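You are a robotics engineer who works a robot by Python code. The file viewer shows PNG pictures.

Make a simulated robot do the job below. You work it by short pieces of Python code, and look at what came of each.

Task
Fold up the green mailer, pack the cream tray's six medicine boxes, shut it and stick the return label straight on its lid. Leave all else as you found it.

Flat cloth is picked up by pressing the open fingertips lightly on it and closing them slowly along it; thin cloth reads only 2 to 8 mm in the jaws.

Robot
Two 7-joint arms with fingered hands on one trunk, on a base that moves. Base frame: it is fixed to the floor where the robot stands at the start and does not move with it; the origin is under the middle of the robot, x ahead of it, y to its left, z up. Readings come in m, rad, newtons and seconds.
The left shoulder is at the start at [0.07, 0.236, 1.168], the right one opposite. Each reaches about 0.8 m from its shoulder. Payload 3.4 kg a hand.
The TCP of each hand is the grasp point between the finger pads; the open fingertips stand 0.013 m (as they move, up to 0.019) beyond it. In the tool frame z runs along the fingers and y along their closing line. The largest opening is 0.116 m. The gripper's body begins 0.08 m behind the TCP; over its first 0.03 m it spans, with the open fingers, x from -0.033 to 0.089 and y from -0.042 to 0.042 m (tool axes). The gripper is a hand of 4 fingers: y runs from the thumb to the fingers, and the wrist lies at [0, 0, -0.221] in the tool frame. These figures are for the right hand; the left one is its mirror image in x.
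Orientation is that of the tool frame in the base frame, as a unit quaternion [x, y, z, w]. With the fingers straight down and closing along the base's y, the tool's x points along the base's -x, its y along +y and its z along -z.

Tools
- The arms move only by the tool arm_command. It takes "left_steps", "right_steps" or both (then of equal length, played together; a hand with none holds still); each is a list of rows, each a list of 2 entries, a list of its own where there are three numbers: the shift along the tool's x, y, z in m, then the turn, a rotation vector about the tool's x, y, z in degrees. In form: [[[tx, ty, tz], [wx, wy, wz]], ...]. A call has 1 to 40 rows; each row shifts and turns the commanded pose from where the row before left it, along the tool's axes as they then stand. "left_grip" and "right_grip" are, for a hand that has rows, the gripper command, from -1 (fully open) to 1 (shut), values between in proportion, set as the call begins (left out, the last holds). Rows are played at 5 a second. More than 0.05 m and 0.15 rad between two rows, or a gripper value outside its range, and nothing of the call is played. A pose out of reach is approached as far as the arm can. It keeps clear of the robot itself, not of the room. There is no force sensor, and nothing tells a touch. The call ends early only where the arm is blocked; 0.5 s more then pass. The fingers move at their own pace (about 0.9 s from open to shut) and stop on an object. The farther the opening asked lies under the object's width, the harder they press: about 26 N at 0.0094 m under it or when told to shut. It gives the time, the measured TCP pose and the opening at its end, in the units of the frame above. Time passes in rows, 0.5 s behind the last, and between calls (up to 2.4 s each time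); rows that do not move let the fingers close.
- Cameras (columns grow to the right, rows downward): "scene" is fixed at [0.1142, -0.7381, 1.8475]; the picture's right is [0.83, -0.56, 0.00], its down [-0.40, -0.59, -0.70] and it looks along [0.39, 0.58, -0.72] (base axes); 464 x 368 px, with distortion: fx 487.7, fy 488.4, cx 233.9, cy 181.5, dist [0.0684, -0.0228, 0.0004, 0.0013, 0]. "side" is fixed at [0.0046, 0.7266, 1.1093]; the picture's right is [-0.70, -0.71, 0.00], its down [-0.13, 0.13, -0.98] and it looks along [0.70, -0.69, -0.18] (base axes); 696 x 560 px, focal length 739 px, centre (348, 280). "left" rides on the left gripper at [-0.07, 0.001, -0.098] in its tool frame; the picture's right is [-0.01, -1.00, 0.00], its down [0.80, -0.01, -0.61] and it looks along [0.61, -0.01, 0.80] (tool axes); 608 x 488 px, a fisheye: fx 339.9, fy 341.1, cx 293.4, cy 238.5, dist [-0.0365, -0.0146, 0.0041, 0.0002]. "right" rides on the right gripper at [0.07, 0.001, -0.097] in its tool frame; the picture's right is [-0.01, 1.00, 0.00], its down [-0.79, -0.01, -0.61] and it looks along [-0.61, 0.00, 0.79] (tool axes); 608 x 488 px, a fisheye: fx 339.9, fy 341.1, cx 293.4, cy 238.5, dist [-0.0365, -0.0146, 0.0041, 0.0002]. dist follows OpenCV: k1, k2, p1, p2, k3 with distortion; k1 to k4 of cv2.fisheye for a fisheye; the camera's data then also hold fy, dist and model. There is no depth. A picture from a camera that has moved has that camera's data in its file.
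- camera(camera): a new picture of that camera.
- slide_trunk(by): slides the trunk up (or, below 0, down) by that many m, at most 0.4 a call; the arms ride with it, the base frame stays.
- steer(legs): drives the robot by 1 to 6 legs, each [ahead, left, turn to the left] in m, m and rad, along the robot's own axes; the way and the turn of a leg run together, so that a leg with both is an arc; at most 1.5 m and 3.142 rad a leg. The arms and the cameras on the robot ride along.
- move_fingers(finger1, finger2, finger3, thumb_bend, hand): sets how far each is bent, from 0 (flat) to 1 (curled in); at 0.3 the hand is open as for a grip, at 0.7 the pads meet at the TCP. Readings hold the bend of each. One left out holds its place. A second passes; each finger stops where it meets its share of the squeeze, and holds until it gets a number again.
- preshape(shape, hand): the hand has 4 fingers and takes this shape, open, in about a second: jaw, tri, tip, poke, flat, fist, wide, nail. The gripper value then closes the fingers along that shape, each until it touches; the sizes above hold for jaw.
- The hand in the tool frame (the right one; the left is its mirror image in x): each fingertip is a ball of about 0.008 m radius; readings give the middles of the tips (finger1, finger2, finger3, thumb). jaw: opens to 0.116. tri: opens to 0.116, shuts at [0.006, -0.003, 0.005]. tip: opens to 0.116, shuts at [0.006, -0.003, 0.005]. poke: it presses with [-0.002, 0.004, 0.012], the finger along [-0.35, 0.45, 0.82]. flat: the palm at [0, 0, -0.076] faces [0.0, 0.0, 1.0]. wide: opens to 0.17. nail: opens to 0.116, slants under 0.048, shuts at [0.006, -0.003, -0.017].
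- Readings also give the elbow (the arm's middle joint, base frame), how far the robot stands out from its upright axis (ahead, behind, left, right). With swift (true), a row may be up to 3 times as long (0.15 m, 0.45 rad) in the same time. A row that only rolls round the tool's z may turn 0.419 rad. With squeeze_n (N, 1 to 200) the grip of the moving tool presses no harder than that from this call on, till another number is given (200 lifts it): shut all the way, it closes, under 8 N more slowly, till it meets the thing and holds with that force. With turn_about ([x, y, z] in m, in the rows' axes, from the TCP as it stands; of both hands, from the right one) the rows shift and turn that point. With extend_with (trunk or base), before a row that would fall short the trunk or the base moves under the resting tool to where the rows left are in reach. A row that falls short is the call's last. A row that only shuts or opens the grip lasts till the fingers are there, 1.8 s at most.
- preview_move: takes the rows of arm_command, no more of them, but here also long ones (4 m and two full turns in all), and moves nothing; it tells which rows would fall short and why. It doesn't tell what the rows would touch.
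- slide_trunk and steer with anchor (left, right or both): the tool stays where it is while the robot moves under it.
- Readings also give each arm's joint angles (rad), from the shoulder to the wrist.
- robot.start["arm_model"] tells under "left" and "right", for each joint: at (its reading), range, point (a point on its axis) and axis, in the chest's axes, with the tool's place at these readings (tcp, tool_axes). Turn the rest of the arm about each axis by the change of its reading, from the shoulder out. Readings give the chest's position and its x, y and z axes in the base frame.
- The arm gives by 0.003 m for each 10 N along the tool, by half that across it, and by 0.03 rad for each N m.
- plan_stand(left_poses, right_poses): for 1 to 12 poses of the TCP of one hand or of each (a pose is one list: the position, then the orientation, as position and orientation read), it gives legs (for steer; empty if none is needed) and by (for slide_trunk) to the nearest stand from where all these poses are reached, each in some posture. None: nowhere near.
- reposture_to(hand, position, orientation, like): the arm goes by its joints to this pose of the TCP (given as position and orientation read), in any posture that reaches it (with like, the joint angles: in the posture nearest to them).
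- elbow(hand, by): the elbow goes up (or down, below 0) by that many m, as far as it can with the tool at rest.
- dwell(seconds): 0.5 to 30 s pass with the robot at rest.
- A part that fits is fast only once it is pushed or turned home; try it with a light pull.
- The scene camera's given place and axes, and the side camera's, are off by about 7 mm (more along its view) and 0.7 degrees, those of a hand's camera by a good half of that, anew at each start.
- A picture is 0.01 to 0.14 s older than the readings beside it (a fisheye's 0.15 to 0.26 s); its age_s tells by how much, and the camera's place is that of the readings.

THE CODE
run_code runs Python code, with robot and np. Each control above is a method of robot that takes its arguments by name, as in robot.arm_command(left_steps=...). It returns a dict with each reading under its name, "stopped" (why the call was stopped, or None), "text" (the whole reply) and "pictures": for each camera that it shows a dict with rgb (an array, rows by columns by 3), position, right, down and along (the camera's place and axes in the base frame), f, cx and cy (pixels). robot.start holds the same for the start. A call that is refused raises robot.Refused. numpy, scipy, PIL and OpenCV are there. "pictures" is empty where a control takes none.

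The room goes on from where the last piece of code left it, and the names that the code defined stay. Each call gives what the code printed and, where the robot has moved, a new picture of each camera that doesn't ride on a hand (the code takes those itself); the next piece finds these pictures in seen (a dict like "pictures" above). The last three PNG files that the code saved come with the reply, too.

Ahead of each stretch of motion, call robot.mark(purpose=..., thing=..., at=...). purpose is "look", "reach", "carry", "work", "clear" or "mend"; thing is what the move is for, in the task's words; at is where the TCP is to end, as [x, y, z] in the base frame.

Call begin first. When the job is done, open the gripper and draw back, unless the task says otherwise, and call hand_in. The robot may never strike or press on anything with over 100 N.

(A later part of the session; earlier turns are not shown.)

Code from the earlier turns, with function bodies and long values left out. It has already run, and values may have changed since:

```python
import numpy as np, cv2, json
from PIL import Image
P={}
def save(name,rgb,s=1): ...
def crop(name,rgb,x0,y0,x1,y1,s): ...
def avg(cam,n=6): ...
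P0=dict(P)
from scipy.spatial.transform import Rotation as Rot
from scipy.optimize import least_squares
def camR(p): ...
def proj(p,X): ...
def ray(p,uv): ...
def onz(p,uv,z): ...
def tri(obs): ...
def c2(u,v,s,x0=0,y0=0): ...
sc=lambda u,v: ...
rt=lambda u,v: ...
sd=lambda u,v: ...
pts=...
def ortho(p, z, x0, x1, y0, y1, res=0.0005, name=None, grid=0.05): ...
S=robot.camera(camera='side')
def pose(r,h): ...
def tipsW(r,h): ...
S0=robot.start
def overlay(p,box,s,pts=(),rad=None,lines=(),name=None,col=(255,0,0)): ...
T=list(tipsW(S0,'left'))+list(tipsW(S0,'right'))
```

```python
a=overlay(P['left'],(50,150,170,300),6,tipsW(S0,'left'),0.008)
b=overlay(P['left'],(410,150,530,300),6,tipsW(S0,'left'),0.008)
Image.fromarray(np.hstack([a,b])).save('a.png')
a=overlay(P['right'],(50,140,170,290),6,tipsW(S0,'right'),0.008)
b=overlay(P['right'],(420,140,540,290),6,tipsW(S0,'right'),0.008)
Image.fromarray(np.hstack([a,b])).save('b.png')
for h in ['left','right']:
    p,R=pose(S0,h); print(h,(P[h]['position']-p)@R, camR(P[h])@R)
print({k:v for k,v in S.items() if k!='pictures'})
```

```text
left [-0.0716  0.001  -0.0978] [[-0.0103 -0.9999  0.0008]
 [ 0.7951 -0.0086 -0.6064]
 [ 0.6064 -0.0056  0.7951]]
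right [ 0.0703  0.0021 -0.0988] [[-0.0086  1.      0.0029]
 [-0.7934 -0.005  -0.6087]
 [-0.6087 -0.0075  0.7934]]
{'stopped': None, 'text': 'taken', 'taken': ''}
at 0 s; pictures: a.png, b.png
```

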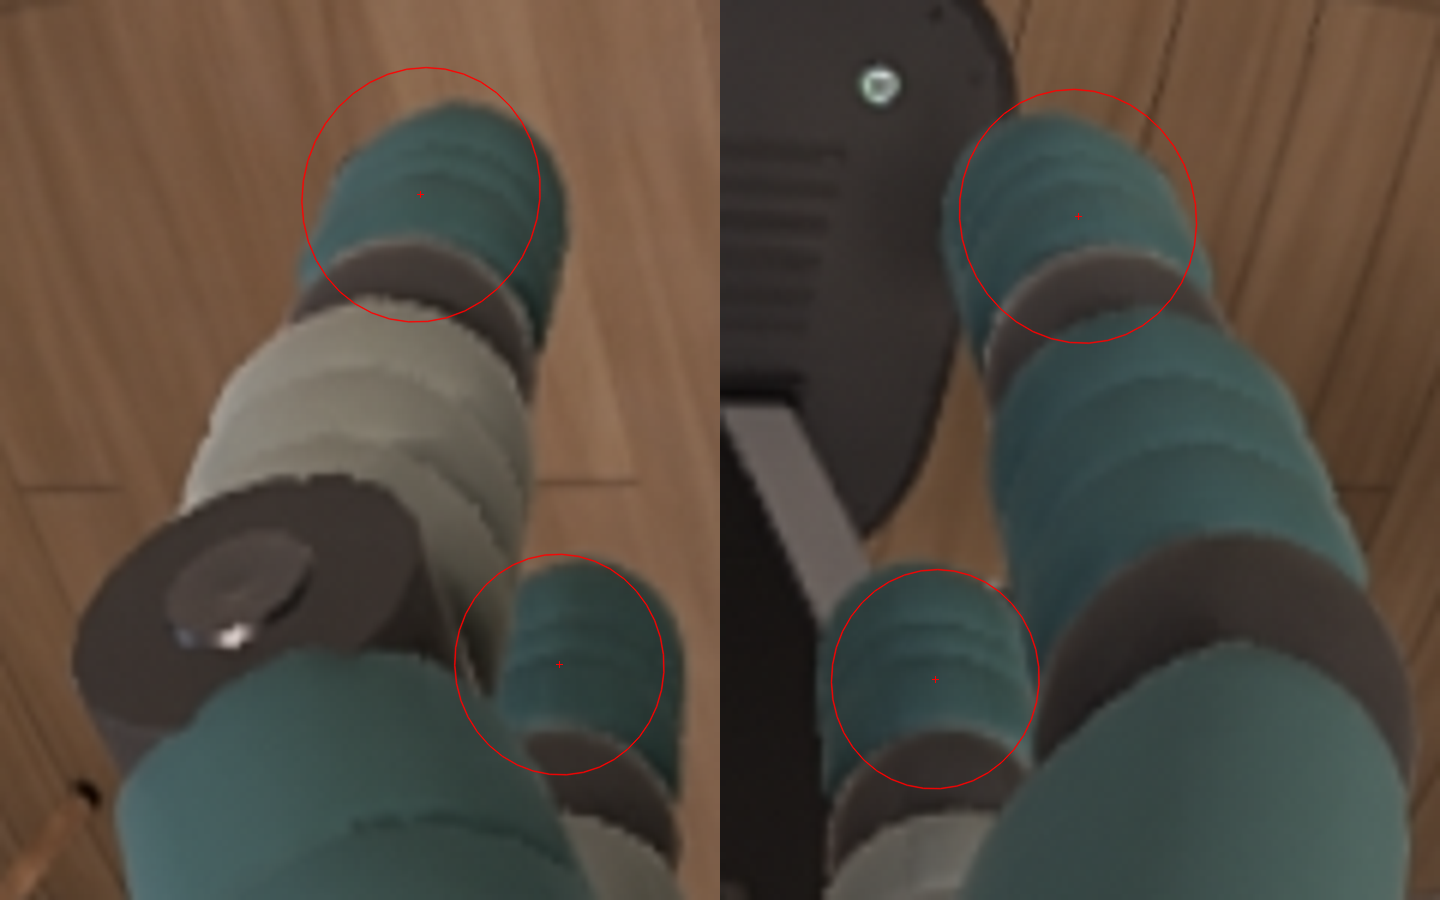

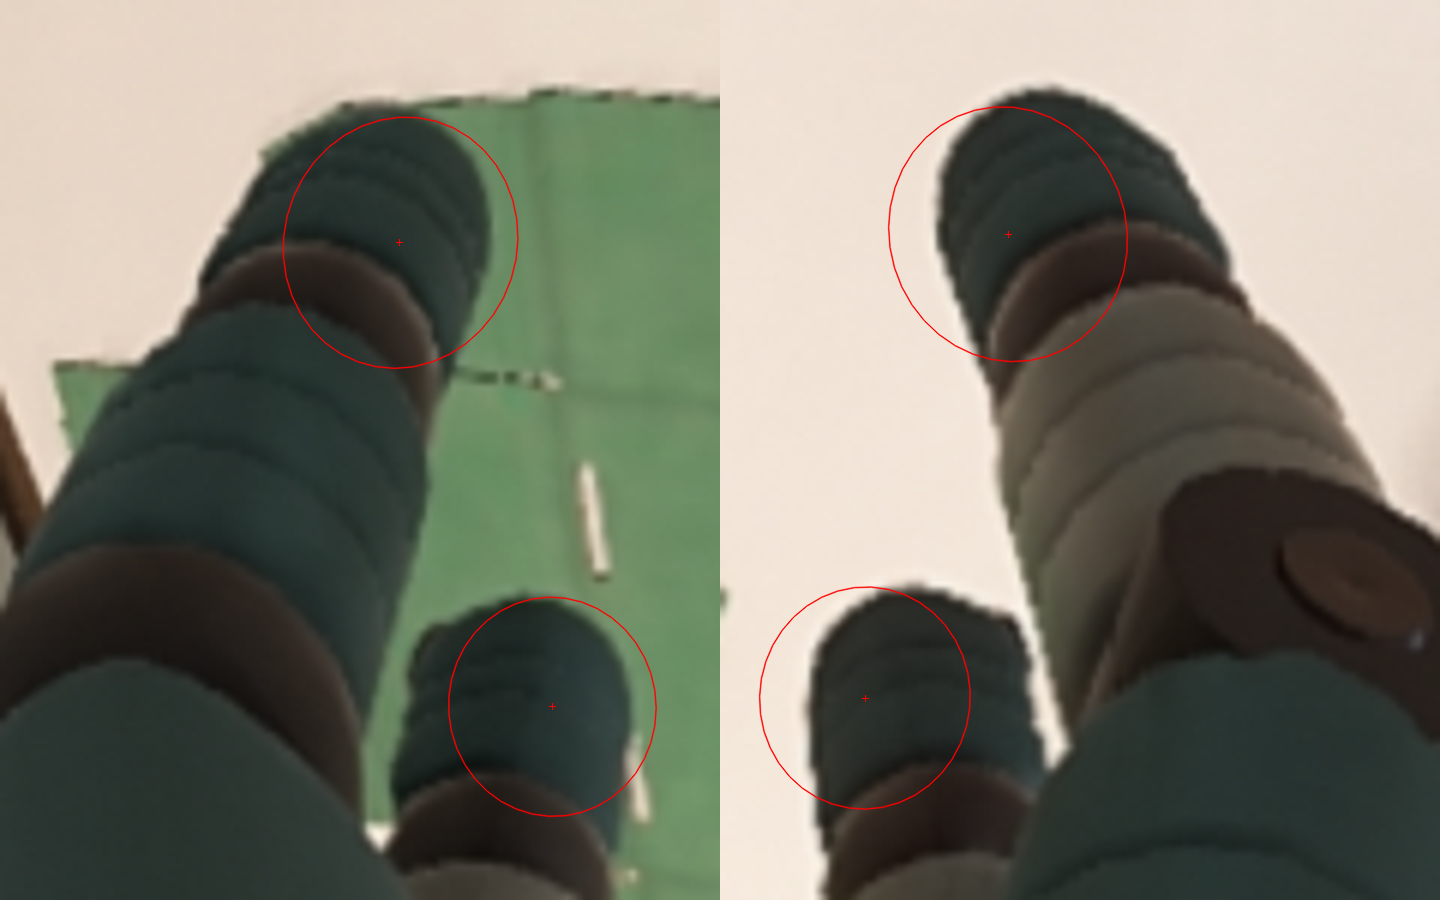

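```python
CAL={c:np.zeros(6) for c in P}
def fix(p,c,cal=None):
    k=(CAL if cal is None else cal)[c]; R=camR(p); q=dict(p)
    R2=Rot.from_rotvec(k[3:]).as_matrix()@R
    q['position']=p['position']+k[:3]@R; q['right'],q['down'],q['along']=R2
    return q
nomtips=lambda h:np.array([[0.019,0.066,0.005],[-0.019,0.066,0.005],[-0.019,-0.066,0.005],[0.019,-0.066,0.005]])*([-1,1,1] if h=='left' else [1,1,1])
TL=tipsW(S0,'left');TR=tipsW(S0,'right')
KN=[] # known pts: cam, pic, X, uv, sigma
for X,uv in [(TL[0],c2(450,228,6,50,150)),(TL[1],c2(580,672,6,50,150)),(TL[3],c2(340,242,6,410,150)),(TL[2],c2(204,671,6,410,150))]: KN.append(('left',P0['left'],X,uv,2.5))
for X,uv in [(TR[3],c2(373,229,6,50,140)),(TR[2],c2(527,705,6,50,140)),(TR[0],c2(337,216,6,420,140)),(TR[1],c2(195,697,6,420,140))]: KN.append(('right',P0['right'],X,uv,2.5))
for X,uv in zip(TL,[(118,967),(262,981),(910,942),(762,933)]): KN.append(('side',P0['side'],X,c2(*uv,5,170,0),1.2))
for uv in [(172,572),(432,576),(620,558),(863,561)]:
    u=c2(*uv,8,540,90); X=TR[np.argmin(np.linalg.norm(proj(P0['side'],TR)+[5,-6]-u,axis=1))]; KN.append(('side',P0['side'],X,u,1.0))
for X,uv in [(TL[2],(230,380)),(TL[1],(124,255)),(TL[3],(292,355)),(TR[0],(353,732))]: KN.append(('scene',P0['scene'],X,c2(*uv,5,70,30),0.8))
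def o2uv(c,cr): return proj(P0[c],[1.10-cr[1]*0.0006,0.2-cr[0]*0.0006,0.81])[0]
F={'LinB':[(174,575),(177,544),(168,545)],'LinF':[(139,820),(143,792),(135,793)],'bBL':[(445,600),(445,567),(440,568)],'bFL':[(407,871),(406,841),(396,844)],
'bBR':[(851,656),(851,626),(842,628)],'bFR':[(811,927),(811,899),(802,904)],'sLB':[(441,666),(443,634),None],'sLF':[(421,805),(423,777),None],'sRF':[(813,860),(811,830),None],
'notch':[(592,1005),(591,976),(586,984)],'RinF':[(1081,951),(1077,923),(1068,927)],'RinB':[(1116,704),None,(1110,675)],'dustR':[(997,336),None,(1001,297)],'dustL':[(395,255),(394,217),None],'dot':[(604,354),(604,323),(604,317)]}
UN={} # unknown pts name -> (type,[ (cam,pic,uv,sig)])
for n,v in F.items():
    UN[n]=('blank',[(c,P0[c],o2uv(c,cr),0.6) for c,cr in zip(['scene','right','side'],v) if cr])
lf=lambda u,v:c2(u,v,2); sl=lambda u,v:c2(u,v,5,0,350)
UN['lab1']=('free',[('left',P0['left'],lf(342,138),.7),('side',P0['side'],sl(712,470),.7),('scene',P0['scene'],c2(243,460,5,70,30),1)])
UN['lab2']=('free',[('left',P0['left'],lf(507,123),.7),('side',P0['side'],sl(1112,341),.7),('scene',P0['scene'],c2(297,527,5,70,30),1),('right',P0['right'],rt(1186,408),1.)])
UN['lab3']=('free',[('side',P0['side'],sl(765,180),.7),('right',P0['right'],rt(1134,524),1.)])
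UN['earFL']=('blank',[('left',P0['left'],lf(1064,118),.8),('right',P0['right'],o2uv('right',(271,919)),.8),('side',P0['side'],o2uv('side',(258,922)),.8)])
UN['tabFL']=('table',[('left',P0['left'],lf(17,307),1.5),('scene',P0['scene'],sc(176,290),1)])
def bundle(KN,UN,verbose=True):
    cams=list(CAL); names=list(UN)
    X0=[tri([(fix(p,c),uv) for c,p,uv,s in UN[n][1]])[0] for n in names]
    x0=np.r_[np.concatenate([CAL[c] for c in cams]),0.81,np.ravel(X0)]
    def res(x,det=False):
        cal={c:x[6*i:6*i+6] for i,c in enumerate(cams)}; zb=x[24]; X=x[25:].reshape(-1,3); r=[]; D=[]; cache={}
        def fp(p,c):
            if id(p) not in cache: cache[id(p)]=fix(p,c,cal)
            return cache[id(p)]
        for c in cams:
            s=0.6 if c in('left','right') else 1
            r+=list(cal[c][:3]/(np.array([.005,.005,.008])*s))+list(cal[c][3:]/(0.009*s))
        for c,p,Xk,uv,s in KN:
            e=proj(fp(p,c),Xk)[0]-uv; r+=list(e/s); D.append((c,'kn',e))
        for n,Xn in zip(names,X):
            t,ob=UN[n]
            if t=='blank': r.append((Xn[2]-zb)/0.0004)
            if t=='table': r.append((Xn[2]-zb+0.003)/0.001)
            for c,p,uv,s in ob:
                e=proj(fp(p,c),Xn)[0]-uv; r+=list(e/s); D.append((c,n,e))
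        return D if det else np.array(r)
    o=least_squares(res,x0,loss='soft_l1',x_scale=0.01)
    x=o.x; cov=np.linalg.inv(o.jac.T@o.jac)
    for i,c in enumerate(cams): CAL[c]=x[6*i:6*i+6]
    if verbose:
        for c in cams: print(c,CAL[c][:3]*1000,np.degrees(CAL[c][3:]))
        print('zb',x[24],np.sqrt(cov[24,24]))
        print([(c,n,np.round(e,1)) for c,n,e in res(x,True) if np.abs(e).max()>1.3])
    return x[24],dict(zip(names,x[25:].reshape(-1,3)))
zb,PT=bundle(KN,UN)
for n in PT: print(n,PT[n])
```

```text
scene [ 5.3158 -0.035   6.0844] [-0.1324 -0.6169  0.4244]
side [-1.8527  1.852   6.0822] [0.2795 0.0647 0.1441]
left [-1.3235 -0.7841 -3.6109] [-0.0244 -0.3809 -0.3214]
right [-0.9396  0.4438  6.0265] [-0.105  -0.0423  0.0885]
zb 0.8005903567368452 0.0012380271141245289
[('left', 'kn', array([-0.4, -1.4])), ('left', 'kn', array([-0.9, -1.7])), ('left', 'kn', array([-1. ,  1.7])), ('right', 'kn', array([-1.2, -1.5])), ('right', 'kn', array([1.3, 0.1])), ('side', 'notch', array([-1.5,  0.2]))]
LinB [0.7813 0.0953 0.8006]
LinF [0.6314 0.1154 0.8007]
bBL [ 0.7669 -0.0675  0.8007]
bFL [ 0.6021 -0.044   0.8006]
bBR [ 0.7326 -0.313   0.8005]
bFR [ 0.567  -0.2897  0.8006]
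sLB [ 0.7267 -0.066   0.8006]
sLF [ 0.6407 -0.0542  0.8006]
sRF [ 0.6086 -0.2899  0.8006]
notch [ 0.5194 -0.157   0.8007]
RinF [ 0.5532 -0.4516  0.8005]
RinB [ 0.7037 -0.4728  0.8005]
dustR [ 0.9275 -0.4011  0.8006]
dustL [ 0.9779 -0.0361  0.8006]
dot [ 0.9157 -0.1635  0.8006]
lab1 [0.5108 0.4558 0.8736]
lab2 [0.5113 0.3801 0.8744]
lab3 [0.6244 0.3808 0.8757]
earFL [0.555  0.0388 0.8005]
tabFL [0.4289 0.7942 0.7976]
at 0 s; pictures: none, as the robot has not moved
```

```python
def Rz(a): return Rot.from_euler('z',a,degrees=True).as_matrix()
def planeview(p,O,U,V,u0,u1,v0,v1,res=0.0005,name=None,grid=0.02,lab=1):
    # picture up = +U, right = -V
    us=np.arange(u1,u0,-res); vs=np.arange(v1,v0,-res)
    Vv,Uu=np.meshgrid(vs,us); X=np.array(O)+Uu.reshape(-1,1)*np.array(U)+Vv.reshape(-1,1)*np.array(V)
    uv=proj(p,X).astype(np.float32)
    im=np.ascontiguousarray(cv2.remap(p['rgb'],uv[:,0].reshape(Uu.shape),uv[:,1].reshape(Uu.shape),cv2.INTER_CUBIC))
    if grid:
        for u in np.arange(np.ceil(u0/grid)*grid,u1,grid):
            r=int(round((u1-u)/res)); cv2.putText(im,'%d'%round(u*1000),(2,r+4),0,0.38,(255,0,0),1)
            for v in np.arange(np.ceil(v0/grid)*grid,v1,grid):
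                c=int(round((v1-v)/res)); cv2.drawMarker(im,(c,r),(255,0,0),cv2.MARKER_CROSS,3,1)
        for v in np.arange(np.ceil(v0/grid)*grid,v1,grid):
            c=int(round((v1-v)/res)); cv2.putText(im,'%d'%round(v*1000),(c-12,12),0,0.38,(255,0,0),1)
    if name: Image.fromarray(im).save(name)
    return im
C0=np.array([0.667,-0.1786,0.8006]); A0=-8.05
R0=Rz(A0)
im=planeview(fix(P0['right'],'right'),C0,R0[:,0],R0[:,1],-0.18,0.42,-0.31,0.31,0.0005,'a.png')
im=planeview(fix(P0['scene'],'scene'),C0,R0[:,0],R0[:,1],-0.18,0.42,-0.31,0.31,0.0005,'b.png')
ims=[ortho(fix(P0[c],c),0.82,0.40,0.95,0.28,0.85,0.001) for c in ['scene','left','right']]
Image.fromarray(np.hstack(ims)).save('c.png')
```

```text
at 0 s; pictures: a.png, b.png, c.png
```

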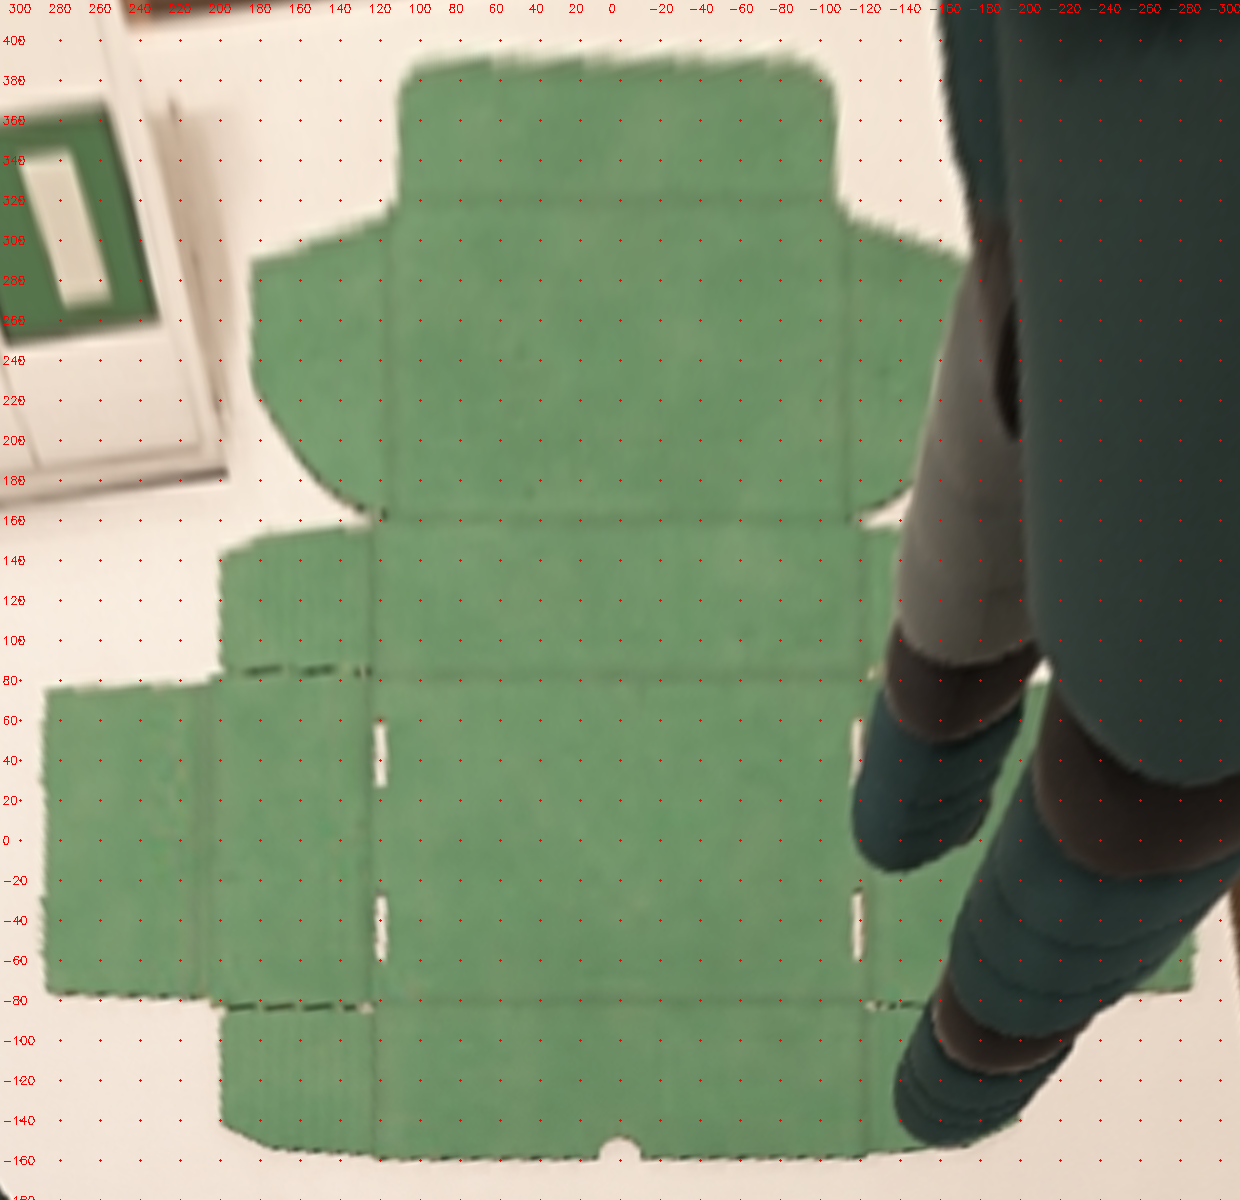

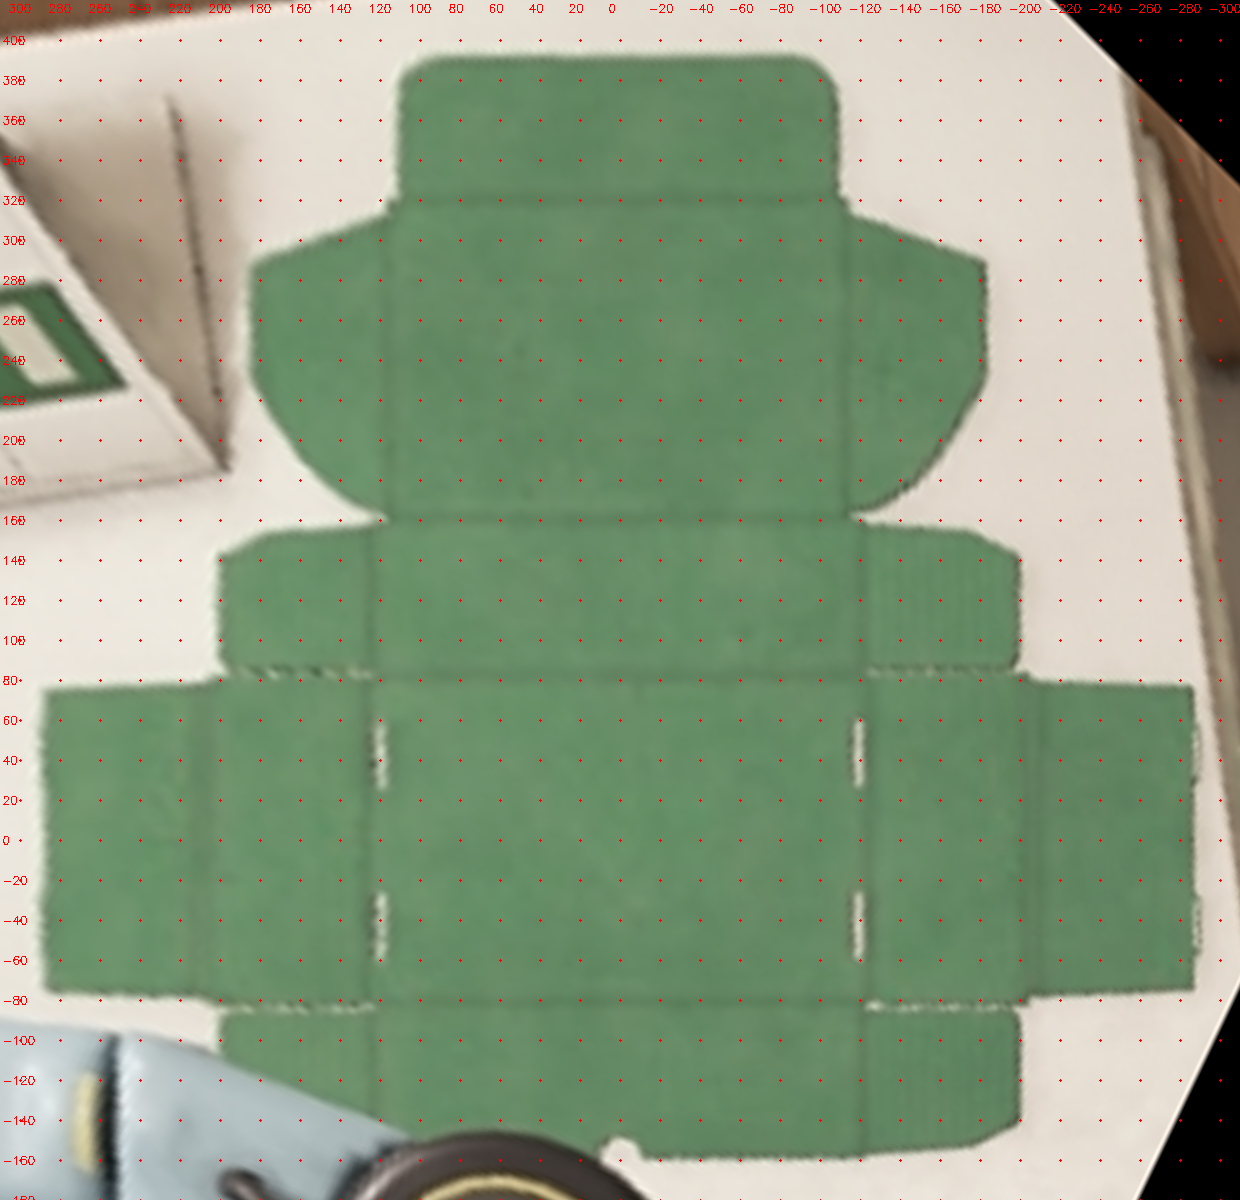

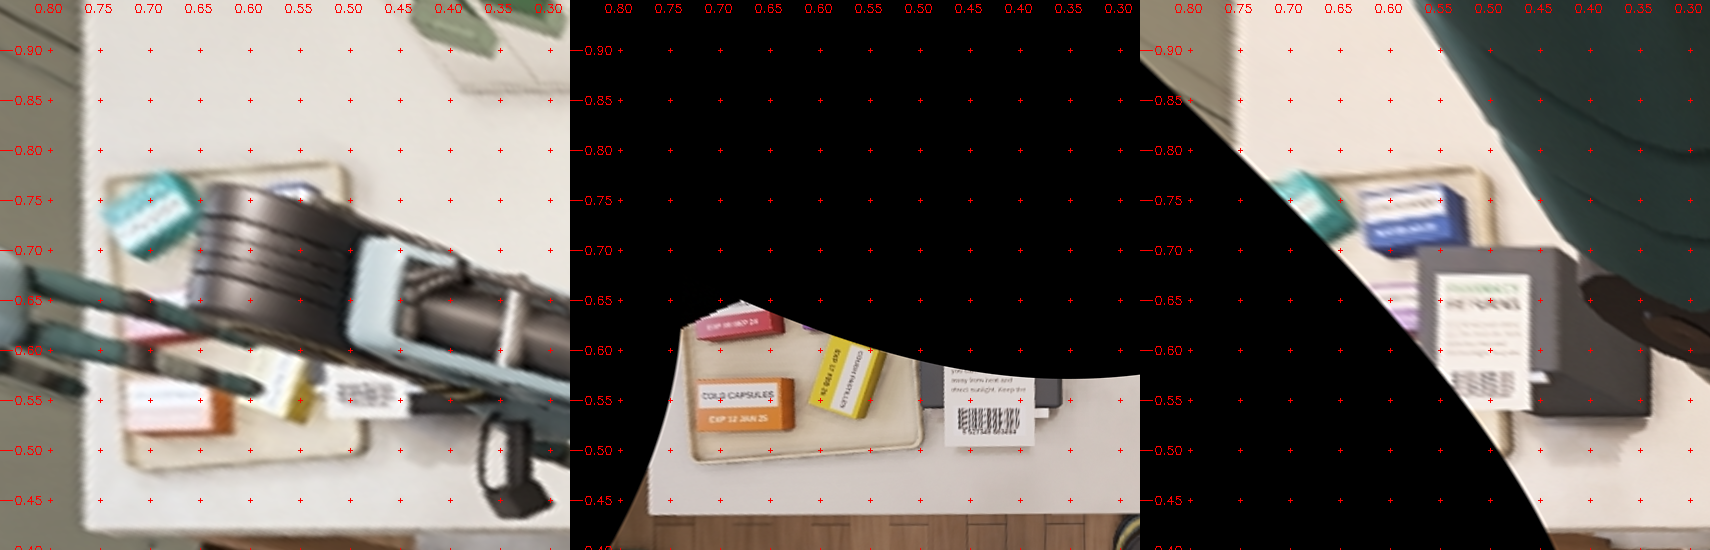

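```python
from scipy.spatial.transform import Slerp
AM=robot.start['arm_model']
def fk(h,q,chest=None):
    m=AM[h]; R=np.eye(3); t=np.zeros(3); J=[]
    for i in range(7):
        a=np.array(m['axis'][i]); a=a/np.linalg.norm(a); pt=np.array(m['point'][i])
        J.append((R@pt+t,R@a))
        Ri=Rot.from_rotvec(a*(q[i]-m['at'][i])).as_matrix()
        t=t+R@(pt-Ri@pt); R=R@Ri
    p=R@np.array(m['tcp'])+t; Rt=R@np.array(m['tool_axes']).T
    if chest is not None:
        cp,cR=chest; p=cR@p+cp; Rt=cR@Rt; J=[(cR@a+cp,cR@b) for a,b in J]
    return p,Rt,J
def chest_of(r): return np.array(r['chest position']),np.array(r['chest axes']).T
def ik(h,p,R,q0,chest,it=60):
    q=np.array(q0,float); rg=np.array(AM[h]['range'])
    for k in range(it):
        pp,RR,J=fk(h,q,chest)
        e=np.r_[p-pp,0.3*Rot.from_matrix(R@RR.T).as_rotvec()]
        if np.linalg.norm(e)<2e-4: break
        Jm=np.array([np.r_[np.cross(a,pp-o),0.3*a] for o,a in J]).T
        for rep in range(3):
            dq=Jm.T@np.linalg.solve(Jm@Jm.T+1e-4*np.eye(6),e)
            bl=((q<=rg[:,0]+1e-6)&(dq<0))|((q>=rg[:,1]-1e-6)&(dq>0))
            if not bl.any(): break
            Jm[:,bl]=0
        dq*=min(1,0.3/max(np.abs(dq).max(),1e-9)); q=np.clip(q+dq,rg[:,0],rg[:,1])
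    return q,np.linalg.norm(e)
for h in ['left','right']:
    p,R,J=fk(h,S0[h+'_joint angles'],chest_of(S0)); print(p,S0[h+'_position'],J[3][0],J[5][0])
im1=ortho(fix(P0['left'],'left'),0.25,-0.4,0.6,-0.5,0.5,0.002,grid=0.1)
im2=ortho(fix(P0['scene'],'scene'),0.25,-0.4,0.6,-0.5,0.5,0.002,grid=0.1)
im3=ortho(fix(P0['right'],'right'),0.0,-0.4+.3,0.9,-0.5,0.5,0.002,grid=0.1)
Image.fromarray(np.hstack([im1,im2,im3])).save('a.png')
r=robot.preview_move(right_steps=[[[0,0,0.1],[0,0,0]]]); print(r)
```

```text
[0.473  0.3457 1.0741] [0.4746, 0.3461, 1.073] [0.2236 0.4648 1.1666] [0.4728 0.3456 1.2956]
[ 0.4023 -0.0725  1.0929] [0.4052, -0.0725, 1.0906] [ 0.3261 -0.3362  1.1816] [ 0.4019 -0.0724  1.3143]
{'stopped': None, 'text': 'every row is in reach\nright fingertips at the last pose, as now bent (base frame): [[0.385, -0.007, 0.987], [0.423, -0.007, 0.987], [0.423, -0.139, 0.987], [0.385, -0.139, 0.987]]', 'every row is in reach': '', 'right fingertips at the last pose, as now bent (base frame)': [[0.385, -0.007, 0.987], [0.423, -0.007, 0.987], [0.423, -0.139, 0.987], [0.385, -0.139, 0.987]], 'pictures': {}}
at 0 s; pictures: scene, side, a.png
```

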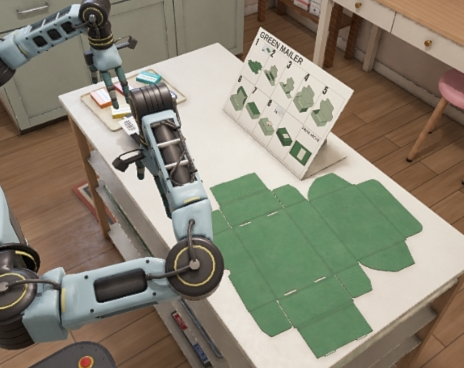

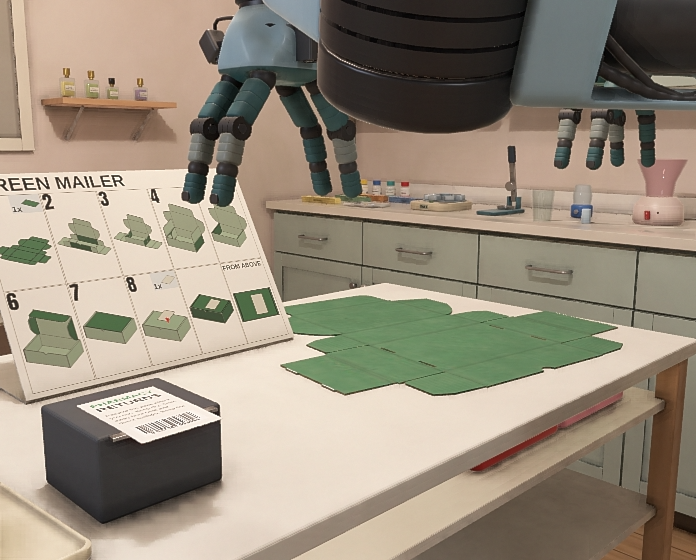

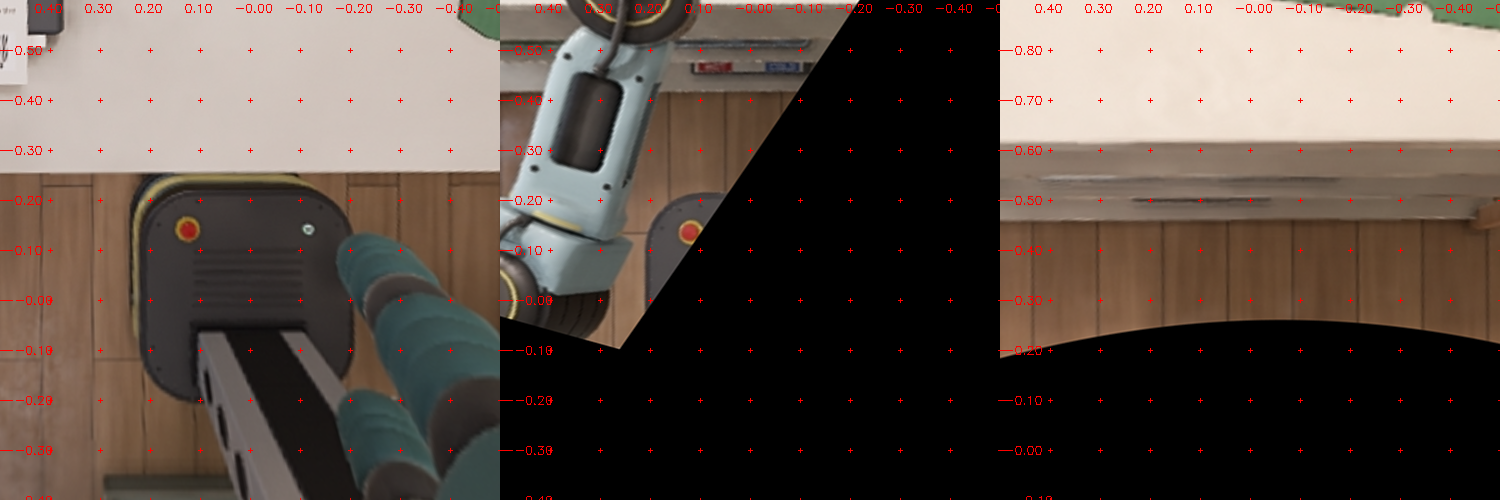

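```python
for st in ([0,0,0],[1,0,0],[0,1,0],[0,0,-1]):
    r=robot.preview_move(right_steps=[[st,[0,0,0]]]); print(r['text'])
r=robot.preview_move(left_steps=[[[0,0,0],[0,0,0]]]); print(r['text'])
```

```text
every row is in reach
right fingertips at the last pose, as now bent (base frame): [[0.385, -0.007, 1.087], [0.423, -0.007, 1.087], [0.423, -0.139, 1.087], [0.385, -0.139, 1.087]]
right hand would fall short: row 1 (row 1: the arm would meet the robot's body; short by 0.82 m and 0.0 rad; no clear posture reaches the last pose from here; it does with the base -0.141 m ahead and 0.141 to the left and the trunk moved by 0.15; with extend_with the robot looks for a place from which the rows are in reach)
right fingertips at the last pose, as now bent (base frame): [[-0.615, -0.007, 1.087], [-0.577, -0.007, 1.087], [-0.577, -0.139, 1.087], [-0.615, -0.139, 1.087]]
right hand would fall short: row 1 (row 1: the arm would meet the robot's body; short by 0.756 m and 0.0 rad; no clear posture reaches the last pose from here; with extend_with the robot looks for a place from which the rows are in reach)
right fingertips at the last pose, as now bent (base frame): [[0.385, 0.993, 1.087], [0.423, 0.993, 1.087], [0.423, 0.861, 1.087], [0.385, 0.861, 1.087]]
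right hand would fall short: row 1 (row 1: joint 5, 6 at its end (1 is at the shoulder); short by 0.74 m and 0.0 rad; no clear posture reaches the last pose from here; with extend_with the robot looks for a place from which the rows are in reach)
right fingertips at the last pose, as now bent (base frame): [[0.385, -0.007, 2.087], [0.423, -0.007, 2.087], [0.423, -0.139, 2.087], [0.385, -0.139, 2.087]]
every row is in reach
left fingertips at the last pose, as now bent (base frame): [[0.494, 0.411, 1.068], [0.456, 0.411, 1.068], [0.456, 0.279, 1.068], [0.494, 0.279, 1.068]]
at 0 s; pictures: scene, side
```

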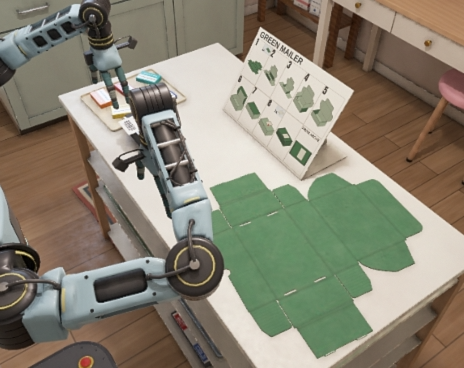

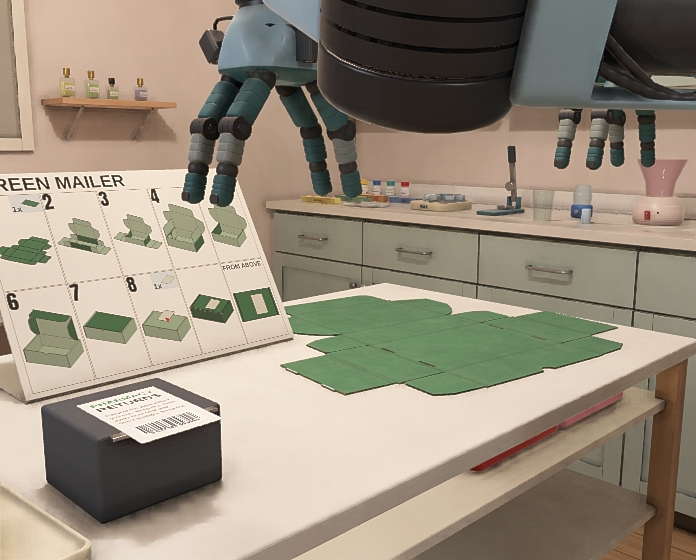

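```python
LAST=dict(robot.start); CMD={}; LOG=[]
def _pv(h,st):
    r=robot.preview_move(**{h+'_steps':[[list(st),[0,0,0]]]})
    return np.array(r[h+' fingertips at the last pose, as now bent (base frame)']).mean(0)
def get_cmd(h):
    a=(_pv(h,[3,0,0])-_pv(h,[-3,0,0]))/6; b=(_pv(h,[0,3,0])-_pv(h,[0,-3,0]))/6
    R=np.array([a,b,np.cross(a,b)]).T; u,s,vt=np.linalg.svd(R); R=u@vt
    offs=[[0,0,0],[.00133,.00133,.00133],[.00266,.00266,.00266]]
    c=np.mean([_pv(h,o)-R@np.array(o) for o in offs],0)
    return c-R@np.mean(LAST[h+'_fingertips'],0),R
def sync():
    for h in ['left','right']: CMD[h]=get_cmd(h)
def upd(r):
    global LAST
    LAST=dict(LAST); LAST.update({k:v for k,v in r.items()}); LOG.append({k:v for k,v in r.items() if k!='pictures'}); return r
def frame(z,y):
    z=np.array(z,float); z/=np.linalg.norm(z); y=np.array(y,float); y=y-z*(y@z); y/=np.linalg.norm(y); return np.array([np.cross(y,z),y,z]).T
def Rax(ax,deg): ax=np.array(ax,float); return Rot.from_rotvec(ax/np.linalg.norm(ax)*np.radians(deg)).as_matrix()
def rdist(A,B): return np.linalg.norm(Rot.from_matrix(A.T@B).as_rotvec())
def seg(a,b,v=0.04,w=0.13,n=None,pt=None):
    # poses from a (exclusive) to b; the tool point pt moves on a straight line
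    pt=np.zeros(3) if pt is None else np.array(pt,float)
    pa=a[0]+a[1]@pt; pb=b[0]+b[1]@pt
    if n is None: n=max(1,int(np.ceil(max(np.linalg.norm(b[0]-a[0])/v,np.linalg.norm(pb-pa)/v,rdist(a[1],b[1])/w)-1e-6)))
    rv=Rot.from_matrix(a[1].T@b[1]).as_rotvec(); out=[]
    for i in range(1,n+1):
        R=a[1]@Rot.from_rotvec(rv*i/n).as_matrix(); out.append((pa+(pb-pa)*i/n-R@pt,R))
    return out
def path(h,wps,v=0.04,w=0.13,pt=None,start=None):
    cur=CMD[h] if start is None else start; out=[]
    for wp in wps:
        vv=wp[2] if len(wp)>2 else v
        b=(np.array(wp[0],float),wp[1]); out+=seg(cur,b,vv,w,pt=pt); cur=b
    return out
def curve(h,wps,v=0.04,w=0.13,start=None,pt=None):
    # a flowing path: corners rounded (quadratic blends through the way points), even pace
    cur=CMD[h] if start is None else start; pt=np.zeros(3) if pt is None else np.array(pt,float)
    W=[cur]+[(np.array(a[0],float),a[1]) for a in wps]
    from scipy.interpolate import PchipInterpolator
    from scipy.spatial.transform import RotationSpline
    Q=np.array([a[0]+a[1]@pt for a in W])
    d=np.array([max(np.linalg.norm(Q[i+1]-Q[i])/v,rdist(W[i][1],W[i+1][1])/w,1e-3) for i in range(len(W)-1)]); s=np.r_[0,np.cumsum(d)]
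    f=PchipInterpolator(s,Q); g=Slerp(s,Rot.from_matrix([a[1] for a in W]))
    ss=np.linspace(0,s[-1],600); RR=g(ss); PP=f(ss)-RR.apply(pt)
    dd=np.maximum(np.linalg.norm(np.diff(PP,axis=0),axis=1)/v,(RR[:-1].inv()*RR[1:]).magnitude()/w); c=np.r_[0,np.cumsum(dd)]
    n=max(1,int(np.ceil(c[-1]-1e-6))); sn=np.clip(np.interp(np.linspace(0,c[-1],n+1)[1:],c,ss),0,s[-1])
    return [(f(t)-g(t).apply(pt),g(t).as_matrix()) for t in sn]
def rows(h,poses,start=None):
    cur=CMD[h] if start is None else start; out=[]
    for p,R in poses:
        out.append([(cur[1].T@(p-cur[0])).tolist(),np.degrees(Rot.from_matrix(cur[1].T@R).as_rotvec()).tolist()]); cur=(p,R)
    return out
def pad(L,Rr):
    n=max(len(L or []),len(Rr or []))
    f=lambda A:(list(A)+[A[-1]]*(n-len(A))) if A else None
    return f(L),f(Rr)
def prev(left=None,right=None):
    left,right=pad(left,right); kw={}
    n=len(left or right); k=int(np.ceil(n/40))
    for h,A in (('left',left),('right',right)):
        if A: kw[h+'_steps']=rows(h,A[k-1::k] if k>1 else A)
    t=robot.preview_move(**kw)['text']; print(' | '.join(l for l in t.split('\n') if 'fingertips' not in l)); return 'every row' in t
def show(hs=('left','right')):
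    for h in hs:
        p,R=pose(LAST,h); print(h,'p',p,'err mm',np.round((p-CMD[h][0])*1000,1),'deg',np.round(np.degrees(Rot.from_matrix(R@CMD[h][1].T).as_rotvec()),1),'w',LAST[h+'_width'],'q',np.round(LAST[h+'_joint angles'],2),'elb',np.round(LAST[h+'_elbow'],2))
def run(left=None,right=None,lg=None,rg=None,quiet=False,**kw):
    left,right=pad(left,right); n=len(left or right)
    for i in range(0,n,40):
        k=dict(kw)
        for h,A,g in (('left',left,lg),('right',right,rg)):
            if A:
                k[h+'_steps']=rows(h,A[i:i+40])
                if g is not None and i==0: k[h+'_grip']=float(g)
        r=upd(robot.arm_command(**k))
        for h,A in (('left',left),('right',right)):
            if A: CMD[h]=A[i:i+40][-1]
        if r['stopped']:
            print('STOPPED',r['stopped'],r['text'][:400]); sync(); show(); return False
    if not quiet: print('t',r['t']); show([h for h,A in (('left',left),('right',right)) if A])
    return True
def grip(w): return float(np.clip(1-2*w/0.116,-1,1))
def look(*cams,n=2):
    for c in cams or ['scene','side','left','right']:
        P[c]=avg(c,n); V[c]=fix(P[c],c)
V={}
def mark(purpose,thing,at): robot.mark(purpose=purpose,thing=thing,at=[round(float(t),3) for t in at])
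sync(); print(CMD)
mark('reach','green mailer',CMD['left'][0]+[0.14,-0.13,0])
r=upd(robot.steer(legs=[[0.14,-0.13,0]])); print(r['text']); sync(); print(CMD); show()
look(); P1=dict(P); S1=dict(LAST)
save('left.png',P['left']['rgb'],2); save('right.png',P['right']['rgb'],2)
```

```text
Traceback (most recent call last):
  File "code11", line 88, in <module>
    sync(); print(CMD)
    ~~~~^^
  File "code11", line 13, in sync
    for h in ['left','right']: CMD[h]=get_cmd(h)
                                      ~~~~~~~^^^
  File "code11", line 7, in get_cmd
    a=(_pv(h,[3,0,0])-_pv(h,[-3,0,0]))/6; b=(_pv(h,[0,3,0])-_pv(h,[0,-3,0]))/6
       ~~~^^^^^^^^^^^
  File "code11", line 4, in _pv
    r=robot.preview_move(**{h+'_steps':[[list(st),[0,0,0]]]})
Refused: 3 is not a number from -1.5 to 1.5
at 0 s; pictures: none, as the robot has not moved
```

```python
def get_cmd(h):
    a=(_pv(h,[1.5,0,0])-_pv(h,[-1.5,0,0]))/3; b=(_pv(h,[0,1.5,0])-_pv(h,[0,-1.5,0]))/3
    R=np.array([a,b,np.cross(a,b)]).T; u,s,vt=np.linalg.svd(R); R=u@vt
    offs=[[0,0,0],[.00133,.00133,.00133],[.00266,.00266,.00266]]
    c=np.mean([_pv(h,o)-R@np.array(o) for o in offs],0)
    return c-R@np.mean(LAST[h+'_fingertips'],0),R
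sync(); print(CMD)
mark('reach','green mailer',CMD['left'][0]+[0.14,-0.13,0])
r=upd(robot.steer(legs=[[0.14,-0.13,0]])); print(r['text']); sync(); print(CMD); show()
look(); P1=dict(P); S1=dict(LAST)
save('left.png',P['left']['rgb'],2); save('right.png',P['right']['rgb'],2)
```

```text
{'left': (array([0.4748, 0.3452, 1.0733]), array([[-1.    , -0.    , -0.0003],
       [ 0.    ,  1.    , -0.0003],
       [ 0.0003, -0.0003, -1.    ]])), 'right': (array([ 0.4035, -0.0731,  1.0919]), array([[-1.,  0.,  0.],
       [ 0.,  1.,  0.],
       [ 0.,  0., -1.]]))}
t: 2.5
left_position: [0.616, 0.2151, 1.072]
left_orientation: [0.0, 1.0, 0.0, -0.001]
left_width: 0.1163
left_shape: jaw
left_bend: [0.3, 0.3, 0.3, 0.3]
left_fingertips: [[-0.019, 0.0658, 0.0051], [0.0195, 0.0658, 0.0051], [0.0194, -0.0665, 0.005], [-0.0192, -0.0657, 0.0046]]
left_joint angles: [1.464, 1.07, -1.038, 1.639, -1.595, 2.011, -1.021]
left_elbow: [0.3649, 0.3316, 1.1665]
right_position: [0.5455, -0.204, 1.0913]
right_orientation: [0.0, 1.0, 0.0, -0.001]
right_width: 0.1161
right_shape: jaw
right_bend: [0.3, 0.3, 0.3, 0.3]
right_fingertips: [[0.0188, 0.0666, 0.0046], [-0.019, 0.0661, 0.0048], [-0.0194, -0.0656, 0.0052], [0.019, -0.066, 0.0051]]
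right_joint angles: [1.573, 0.468, -1.115, 1.831, 1.698, -2.012, -0.178]
right_elbow: [0.4629, -0.469, 1.1816]
trunk travel left (down, up): [-0.675, 0.265]
robot x, y, heading: [0.1401, -0.1282, -0.002]
stands out: [0.572, 0.263, 0.536, 0.404]
chest position: [0.1433, -0.1301, 1.1686]
chest axes: [[1.0, 0.0002, -0.0031], [-0.0002, 1.0, -0.0008], [0.0031, 0.0008, 1.0]]
{'left': (array([0.6145, 0.2142, 1.0731]), array([[-1.    , -0.0005, -0.0012],
       [-0.0005,  1.    , -0.0013],
       [ 0.0012, -0.0013, -1.    ]])), 'right': (array([ 0.5432, -0.2043,  1.0919]), array([[-1.    ,  0.0002, -0.0009],
       [ 0.0002,  1.    , -0.0013],
       [ 0.0009, -0.0013, -1.    ]]))}
left p [0.616  0.2151 1.072 ] err mm [ 1.5  0.9 -1.1] deg [ 0.1  0.  -0. ] w 0.1163 q [ 1.46  1.07 -1.04  1.64 -1.6   2.01 -1.02] elb [0.36 0.33 1.17]
right p [ 0.5455 -0.204   1.0913] err mm [ 2.3  0.3 -0.6] deg [0.1 0.1 0. ] w 0.1161 q [ 1.57  0.47 -1.12  1.83  1.7  -2.01 -0.18] elb [ 0.46 -0.47  1.18]
at 3 s; pictures: scene, side, left.png, right.png
```

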